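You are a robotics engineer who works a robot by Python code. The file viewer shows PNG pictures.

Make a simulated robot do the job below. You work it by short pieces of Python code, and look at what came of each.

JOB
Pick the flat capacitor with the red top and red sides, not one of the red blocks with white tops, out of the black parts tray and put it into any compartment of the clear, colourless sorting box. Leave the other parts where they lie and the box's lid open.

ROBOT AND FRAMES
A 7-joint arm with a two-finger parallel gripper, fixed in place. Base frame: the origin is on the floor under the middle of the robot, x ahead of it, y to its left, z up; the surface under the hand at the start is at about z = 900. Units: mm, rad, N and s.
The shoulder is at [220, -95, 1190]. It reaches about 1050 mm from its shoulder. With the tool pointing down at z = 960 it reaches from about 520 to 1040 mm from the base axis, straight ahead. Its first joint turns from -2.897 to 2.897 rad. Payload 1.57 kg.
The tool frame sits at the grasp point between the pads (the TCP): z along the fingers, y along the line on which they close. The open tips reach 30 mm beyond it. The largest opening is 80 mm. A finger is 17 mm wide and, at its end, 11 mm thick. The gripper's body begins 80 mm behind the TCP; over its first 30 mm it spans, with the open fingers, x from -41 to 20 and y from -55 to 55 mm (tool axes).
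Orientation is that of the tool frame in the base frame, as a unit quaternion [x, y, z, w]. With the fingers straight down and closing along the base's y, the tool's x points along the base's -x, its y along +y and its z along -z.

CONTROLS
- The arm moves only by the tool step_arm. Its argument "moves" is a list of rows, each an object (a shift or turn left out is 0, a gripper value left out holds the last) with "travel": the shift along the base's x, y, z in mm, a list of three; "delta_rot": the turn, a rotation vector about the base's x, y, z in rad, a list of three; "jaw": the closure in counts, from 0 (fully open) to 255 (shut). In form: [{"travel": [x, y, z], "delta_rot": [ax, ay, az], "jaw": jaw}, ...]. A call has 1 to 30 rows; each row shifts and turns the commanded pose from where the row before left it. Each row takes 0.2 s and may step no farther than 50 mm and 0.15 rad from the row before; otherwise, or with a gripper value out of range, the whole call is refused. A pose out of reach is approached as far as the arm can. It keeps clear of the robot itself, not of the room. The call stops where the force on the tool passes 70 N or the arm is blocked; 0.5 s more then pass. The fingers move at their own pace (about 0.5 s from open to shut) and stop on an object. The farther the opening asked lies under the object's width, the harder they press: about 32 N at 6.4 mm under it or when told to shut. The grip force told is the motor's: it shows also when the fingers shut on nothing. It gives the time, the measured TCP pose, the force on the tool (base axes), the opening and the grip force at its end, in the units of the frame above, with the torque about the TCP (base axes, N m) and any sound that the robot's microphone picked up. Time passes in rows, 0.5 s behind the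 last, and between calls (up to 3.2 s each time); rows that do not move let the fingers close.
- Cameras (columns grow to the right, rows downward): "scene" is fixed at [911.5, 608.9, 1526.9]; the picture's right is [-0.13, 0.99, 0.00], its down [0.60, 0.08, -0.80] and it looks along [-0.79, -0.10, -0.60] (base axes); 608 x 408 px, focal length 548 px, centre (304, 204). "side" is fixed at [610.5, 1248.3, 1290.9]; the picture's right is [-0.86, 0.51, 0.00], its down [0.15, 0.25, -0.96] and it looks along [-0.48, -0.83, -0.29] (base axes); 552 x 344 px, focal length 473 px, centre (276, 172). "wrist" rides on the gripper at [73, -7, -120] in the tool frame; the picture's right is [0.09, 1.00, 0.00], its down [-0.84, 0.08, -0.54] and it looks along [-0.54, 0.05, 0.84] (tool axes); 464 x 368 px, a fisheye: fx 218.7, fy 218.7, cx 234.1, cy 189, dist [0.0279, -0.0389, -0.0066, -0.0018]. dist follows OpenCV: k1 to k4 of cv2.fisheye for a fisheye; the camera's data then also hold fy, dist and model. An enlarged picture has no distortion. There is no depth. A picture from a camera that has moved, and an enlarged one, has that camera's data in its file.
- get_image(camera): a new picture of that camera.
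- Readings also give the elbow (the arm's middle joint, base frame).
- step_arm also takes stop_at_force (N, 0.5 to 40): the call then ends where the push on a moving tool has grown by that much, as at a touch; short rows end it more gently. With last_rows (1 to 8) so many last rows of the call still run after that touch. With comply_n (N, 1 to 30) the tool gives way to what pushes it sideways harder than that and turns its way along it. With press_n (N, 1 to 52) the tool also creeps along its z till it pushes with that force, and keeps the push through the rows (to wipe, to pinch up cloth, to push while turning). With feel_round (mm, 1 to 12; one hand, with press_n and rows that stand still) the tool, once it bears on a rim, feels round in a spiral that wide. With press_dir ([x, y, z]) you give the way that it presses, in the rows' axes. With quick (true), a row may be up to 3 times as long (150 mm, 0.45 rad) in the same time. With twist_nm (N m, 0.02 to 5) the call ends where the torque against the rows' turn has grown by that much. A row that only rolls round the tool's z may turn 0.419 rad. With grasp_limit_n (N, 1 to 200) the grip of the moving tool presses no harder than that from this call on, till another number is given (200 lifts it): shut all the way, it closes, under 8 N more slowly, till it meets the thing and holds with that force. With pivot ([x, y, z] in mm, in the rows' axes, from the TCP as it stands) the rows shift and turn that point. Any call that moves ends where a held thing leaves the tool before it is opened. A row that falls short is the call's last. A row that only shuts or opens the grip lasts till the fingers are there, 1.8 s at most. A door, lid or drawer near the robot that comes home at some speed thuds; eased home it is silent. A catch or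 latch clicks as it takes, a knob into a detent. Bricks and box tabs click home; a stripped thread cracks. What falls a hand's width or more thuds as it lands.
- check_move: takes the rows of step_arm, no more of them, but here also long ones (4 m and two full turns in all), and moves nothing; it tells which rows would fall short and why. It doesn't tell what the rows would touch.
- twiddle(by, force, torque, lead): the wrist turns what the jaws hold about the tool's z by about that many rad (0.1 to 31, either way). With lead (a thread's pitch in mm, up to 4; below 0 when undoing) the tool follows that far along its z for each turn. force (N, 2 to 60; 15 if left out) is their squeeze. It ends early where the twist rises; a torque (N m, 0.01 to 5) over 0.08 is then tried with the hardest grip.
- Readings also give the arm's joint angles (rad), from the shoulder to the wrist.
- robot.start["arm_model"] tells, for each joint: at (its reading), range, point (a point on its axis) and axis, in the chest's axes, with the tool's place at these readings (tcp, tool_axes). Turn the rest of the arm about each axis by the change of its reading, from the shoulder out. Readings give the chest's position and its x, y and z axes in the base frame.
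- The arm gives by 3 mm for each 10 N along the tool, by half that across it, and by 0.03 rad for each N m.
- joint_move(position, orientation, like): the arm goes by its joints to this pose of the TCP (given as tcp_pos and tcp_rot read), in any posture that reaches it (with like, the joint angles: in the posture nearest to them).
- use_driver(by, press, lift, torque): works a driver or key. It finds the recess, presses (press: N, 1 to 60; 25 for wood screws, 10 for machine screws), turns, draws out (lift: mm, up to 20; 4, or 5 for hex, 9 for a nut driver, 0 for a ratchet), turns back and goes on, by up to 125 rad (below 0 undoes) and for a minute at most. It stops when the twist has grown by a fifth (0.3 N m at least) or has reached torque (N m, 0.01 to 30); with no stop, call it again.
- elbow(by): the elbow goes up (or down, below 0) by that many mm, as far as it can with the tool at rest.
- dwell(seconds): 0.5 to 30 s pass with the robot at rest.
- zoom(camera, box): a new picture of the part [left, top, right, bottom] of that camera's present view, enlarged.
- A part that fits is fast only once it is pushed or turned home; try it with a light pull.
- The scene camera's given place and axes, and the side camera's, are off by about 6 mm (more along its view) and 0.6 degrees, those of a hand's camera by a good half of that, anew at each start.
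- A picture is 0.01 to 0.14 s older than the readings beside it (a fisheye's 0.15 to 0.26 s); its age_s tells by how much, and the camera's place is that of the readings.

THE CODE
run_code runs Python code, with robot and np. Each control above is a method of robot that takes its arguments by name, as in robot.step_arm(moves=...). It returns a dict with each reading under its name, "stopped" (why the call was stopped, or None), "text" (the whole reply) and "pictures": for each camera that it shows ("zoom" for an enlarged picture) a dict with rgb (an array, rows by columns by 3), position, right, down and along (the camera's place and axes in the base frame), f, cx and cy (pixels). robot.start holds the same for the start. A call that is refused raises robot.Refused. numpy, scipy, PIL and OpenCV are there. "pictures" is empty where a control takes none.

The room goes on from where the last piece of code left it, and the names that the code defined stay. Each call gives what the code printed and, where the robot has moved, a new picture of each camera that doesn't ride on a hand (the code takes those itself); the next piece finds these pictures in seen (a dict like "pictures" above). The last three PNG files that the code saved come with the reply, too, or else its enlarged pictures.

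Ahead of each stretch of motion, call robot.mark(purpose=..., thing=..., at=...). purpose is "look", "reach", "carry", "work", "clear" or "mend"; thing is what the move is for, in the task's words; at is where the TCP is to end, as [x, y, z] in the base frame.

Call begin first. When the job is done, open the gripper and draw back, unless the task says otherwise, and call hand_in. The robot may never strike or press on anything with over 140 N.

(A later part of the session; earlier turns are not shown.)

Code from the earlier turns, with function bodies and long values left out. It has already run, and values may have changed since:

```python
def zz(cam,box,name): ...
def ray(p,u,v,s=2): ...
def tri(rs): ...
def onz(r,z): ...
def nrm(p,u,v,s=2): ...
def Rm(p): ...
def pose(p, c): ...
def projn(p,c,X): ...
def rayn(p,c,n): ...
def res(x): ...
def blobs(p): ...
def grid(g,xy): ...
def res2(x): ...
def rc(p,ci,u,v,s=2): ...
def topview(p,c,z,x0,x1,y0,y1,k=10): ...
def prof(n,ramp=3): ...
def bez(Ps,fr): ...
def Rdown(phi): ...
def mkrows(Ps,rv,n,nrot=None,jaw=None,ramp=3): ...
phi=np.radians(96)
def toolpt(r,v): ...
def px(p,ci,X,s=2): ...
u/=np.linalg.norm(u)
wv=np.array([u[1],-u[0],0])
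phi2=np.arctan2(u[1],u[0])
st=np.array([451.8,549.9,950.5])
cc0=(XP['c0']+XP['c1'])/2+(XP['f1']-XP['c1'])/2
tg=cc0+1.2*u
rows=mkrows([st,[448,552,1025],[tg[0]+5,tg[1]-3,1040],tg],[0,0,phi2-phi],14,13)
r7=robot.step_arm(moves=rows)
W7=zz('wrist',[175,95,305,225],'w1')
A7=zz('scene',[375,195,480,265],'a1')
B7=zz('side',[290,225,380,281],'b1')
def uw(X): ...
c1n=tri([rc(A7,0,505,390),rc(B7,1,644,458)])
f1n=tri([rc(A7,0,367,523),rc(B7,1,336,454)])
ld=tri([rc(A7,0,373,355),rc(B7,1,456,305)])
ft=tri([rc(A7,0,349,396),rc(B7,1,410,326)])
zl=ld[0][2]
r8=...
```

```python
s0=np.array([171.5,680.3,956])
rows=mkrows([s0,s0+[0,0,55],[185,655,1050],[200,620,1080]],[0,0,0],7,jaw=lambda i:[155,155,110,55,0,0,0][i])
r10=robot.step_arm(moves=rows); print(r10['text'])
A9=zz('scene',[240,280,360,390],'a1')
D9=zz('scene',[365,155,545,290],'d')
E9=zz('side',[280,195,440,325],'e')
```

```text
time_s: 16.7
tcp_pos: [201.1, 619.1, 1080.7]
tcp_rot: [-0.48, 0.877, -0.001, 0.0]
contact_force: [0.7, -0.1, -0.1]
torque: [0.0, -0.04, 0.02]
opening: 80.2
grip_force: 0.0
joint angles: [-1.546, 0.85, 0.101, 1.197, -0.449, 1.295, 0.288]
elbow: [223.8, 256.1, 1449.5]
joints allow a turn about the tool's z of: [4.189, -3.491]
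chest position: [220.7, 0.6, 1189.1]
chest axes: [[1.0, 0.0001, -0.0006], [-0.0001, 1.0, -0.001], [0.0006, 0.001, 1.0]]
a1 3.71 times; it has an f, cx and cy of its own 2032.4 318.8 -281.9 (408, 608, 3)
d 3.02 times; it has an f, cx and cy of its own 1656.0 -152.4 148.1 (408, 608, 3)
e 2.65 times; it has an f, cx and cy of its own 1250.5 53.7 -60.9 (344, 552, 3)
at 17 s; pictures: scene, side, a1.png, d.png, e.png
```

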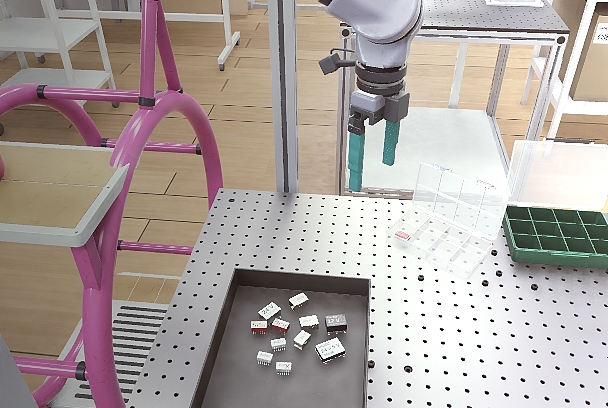

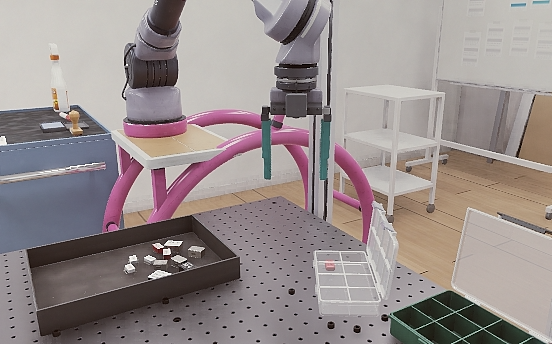

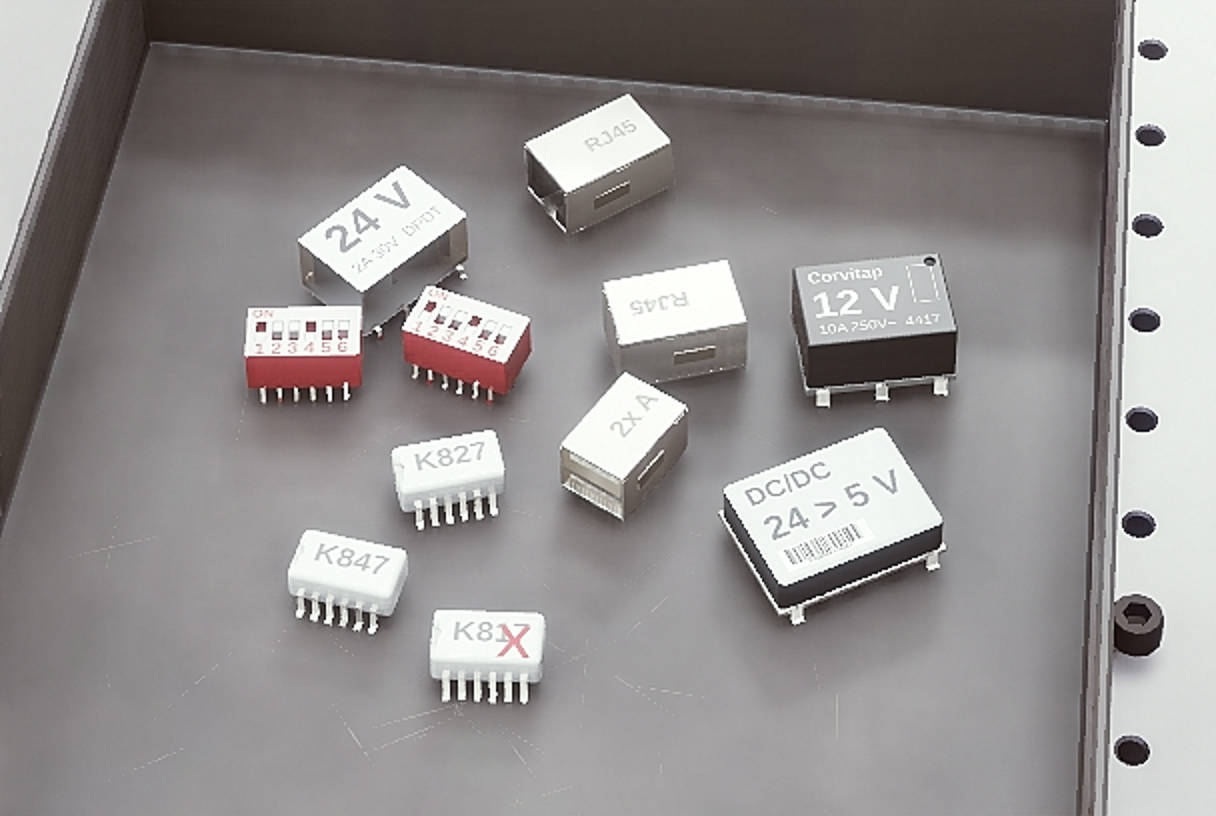

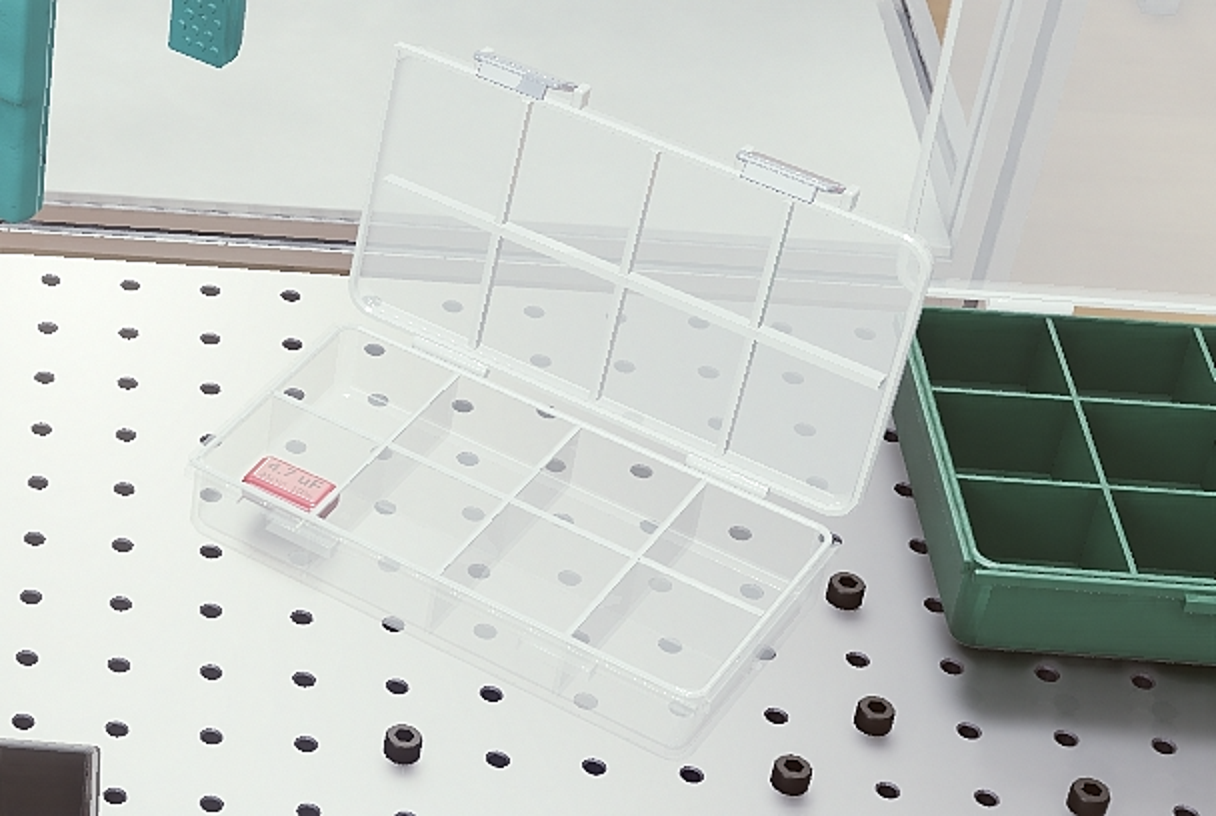

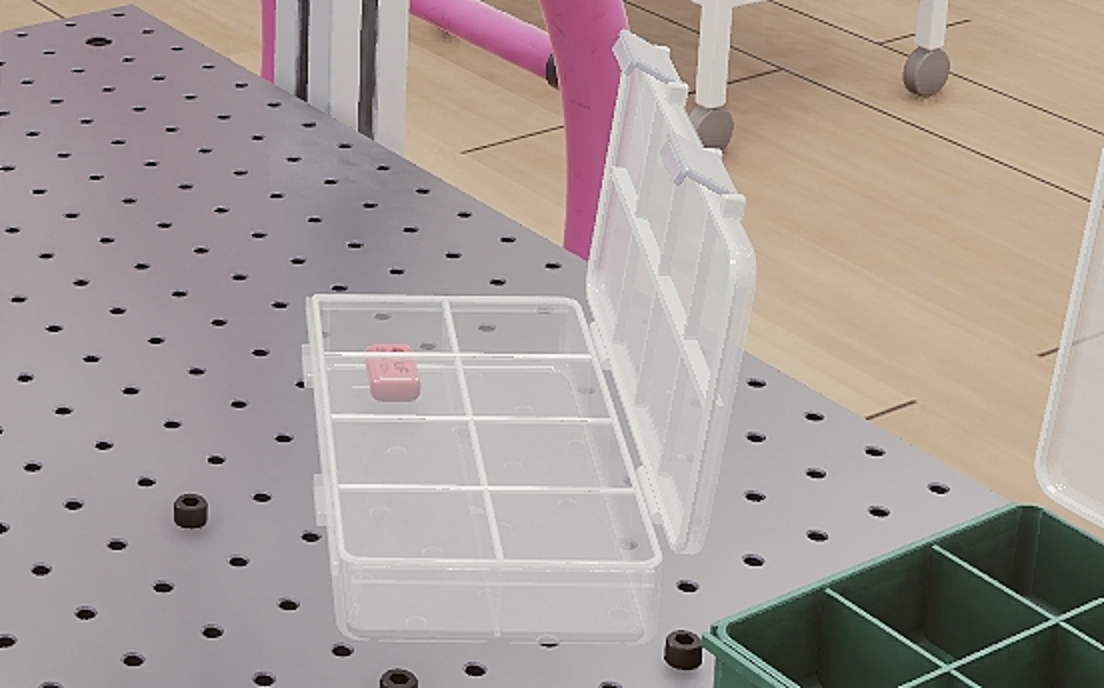

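Request:
hand_in()

```text
Handed in.
```

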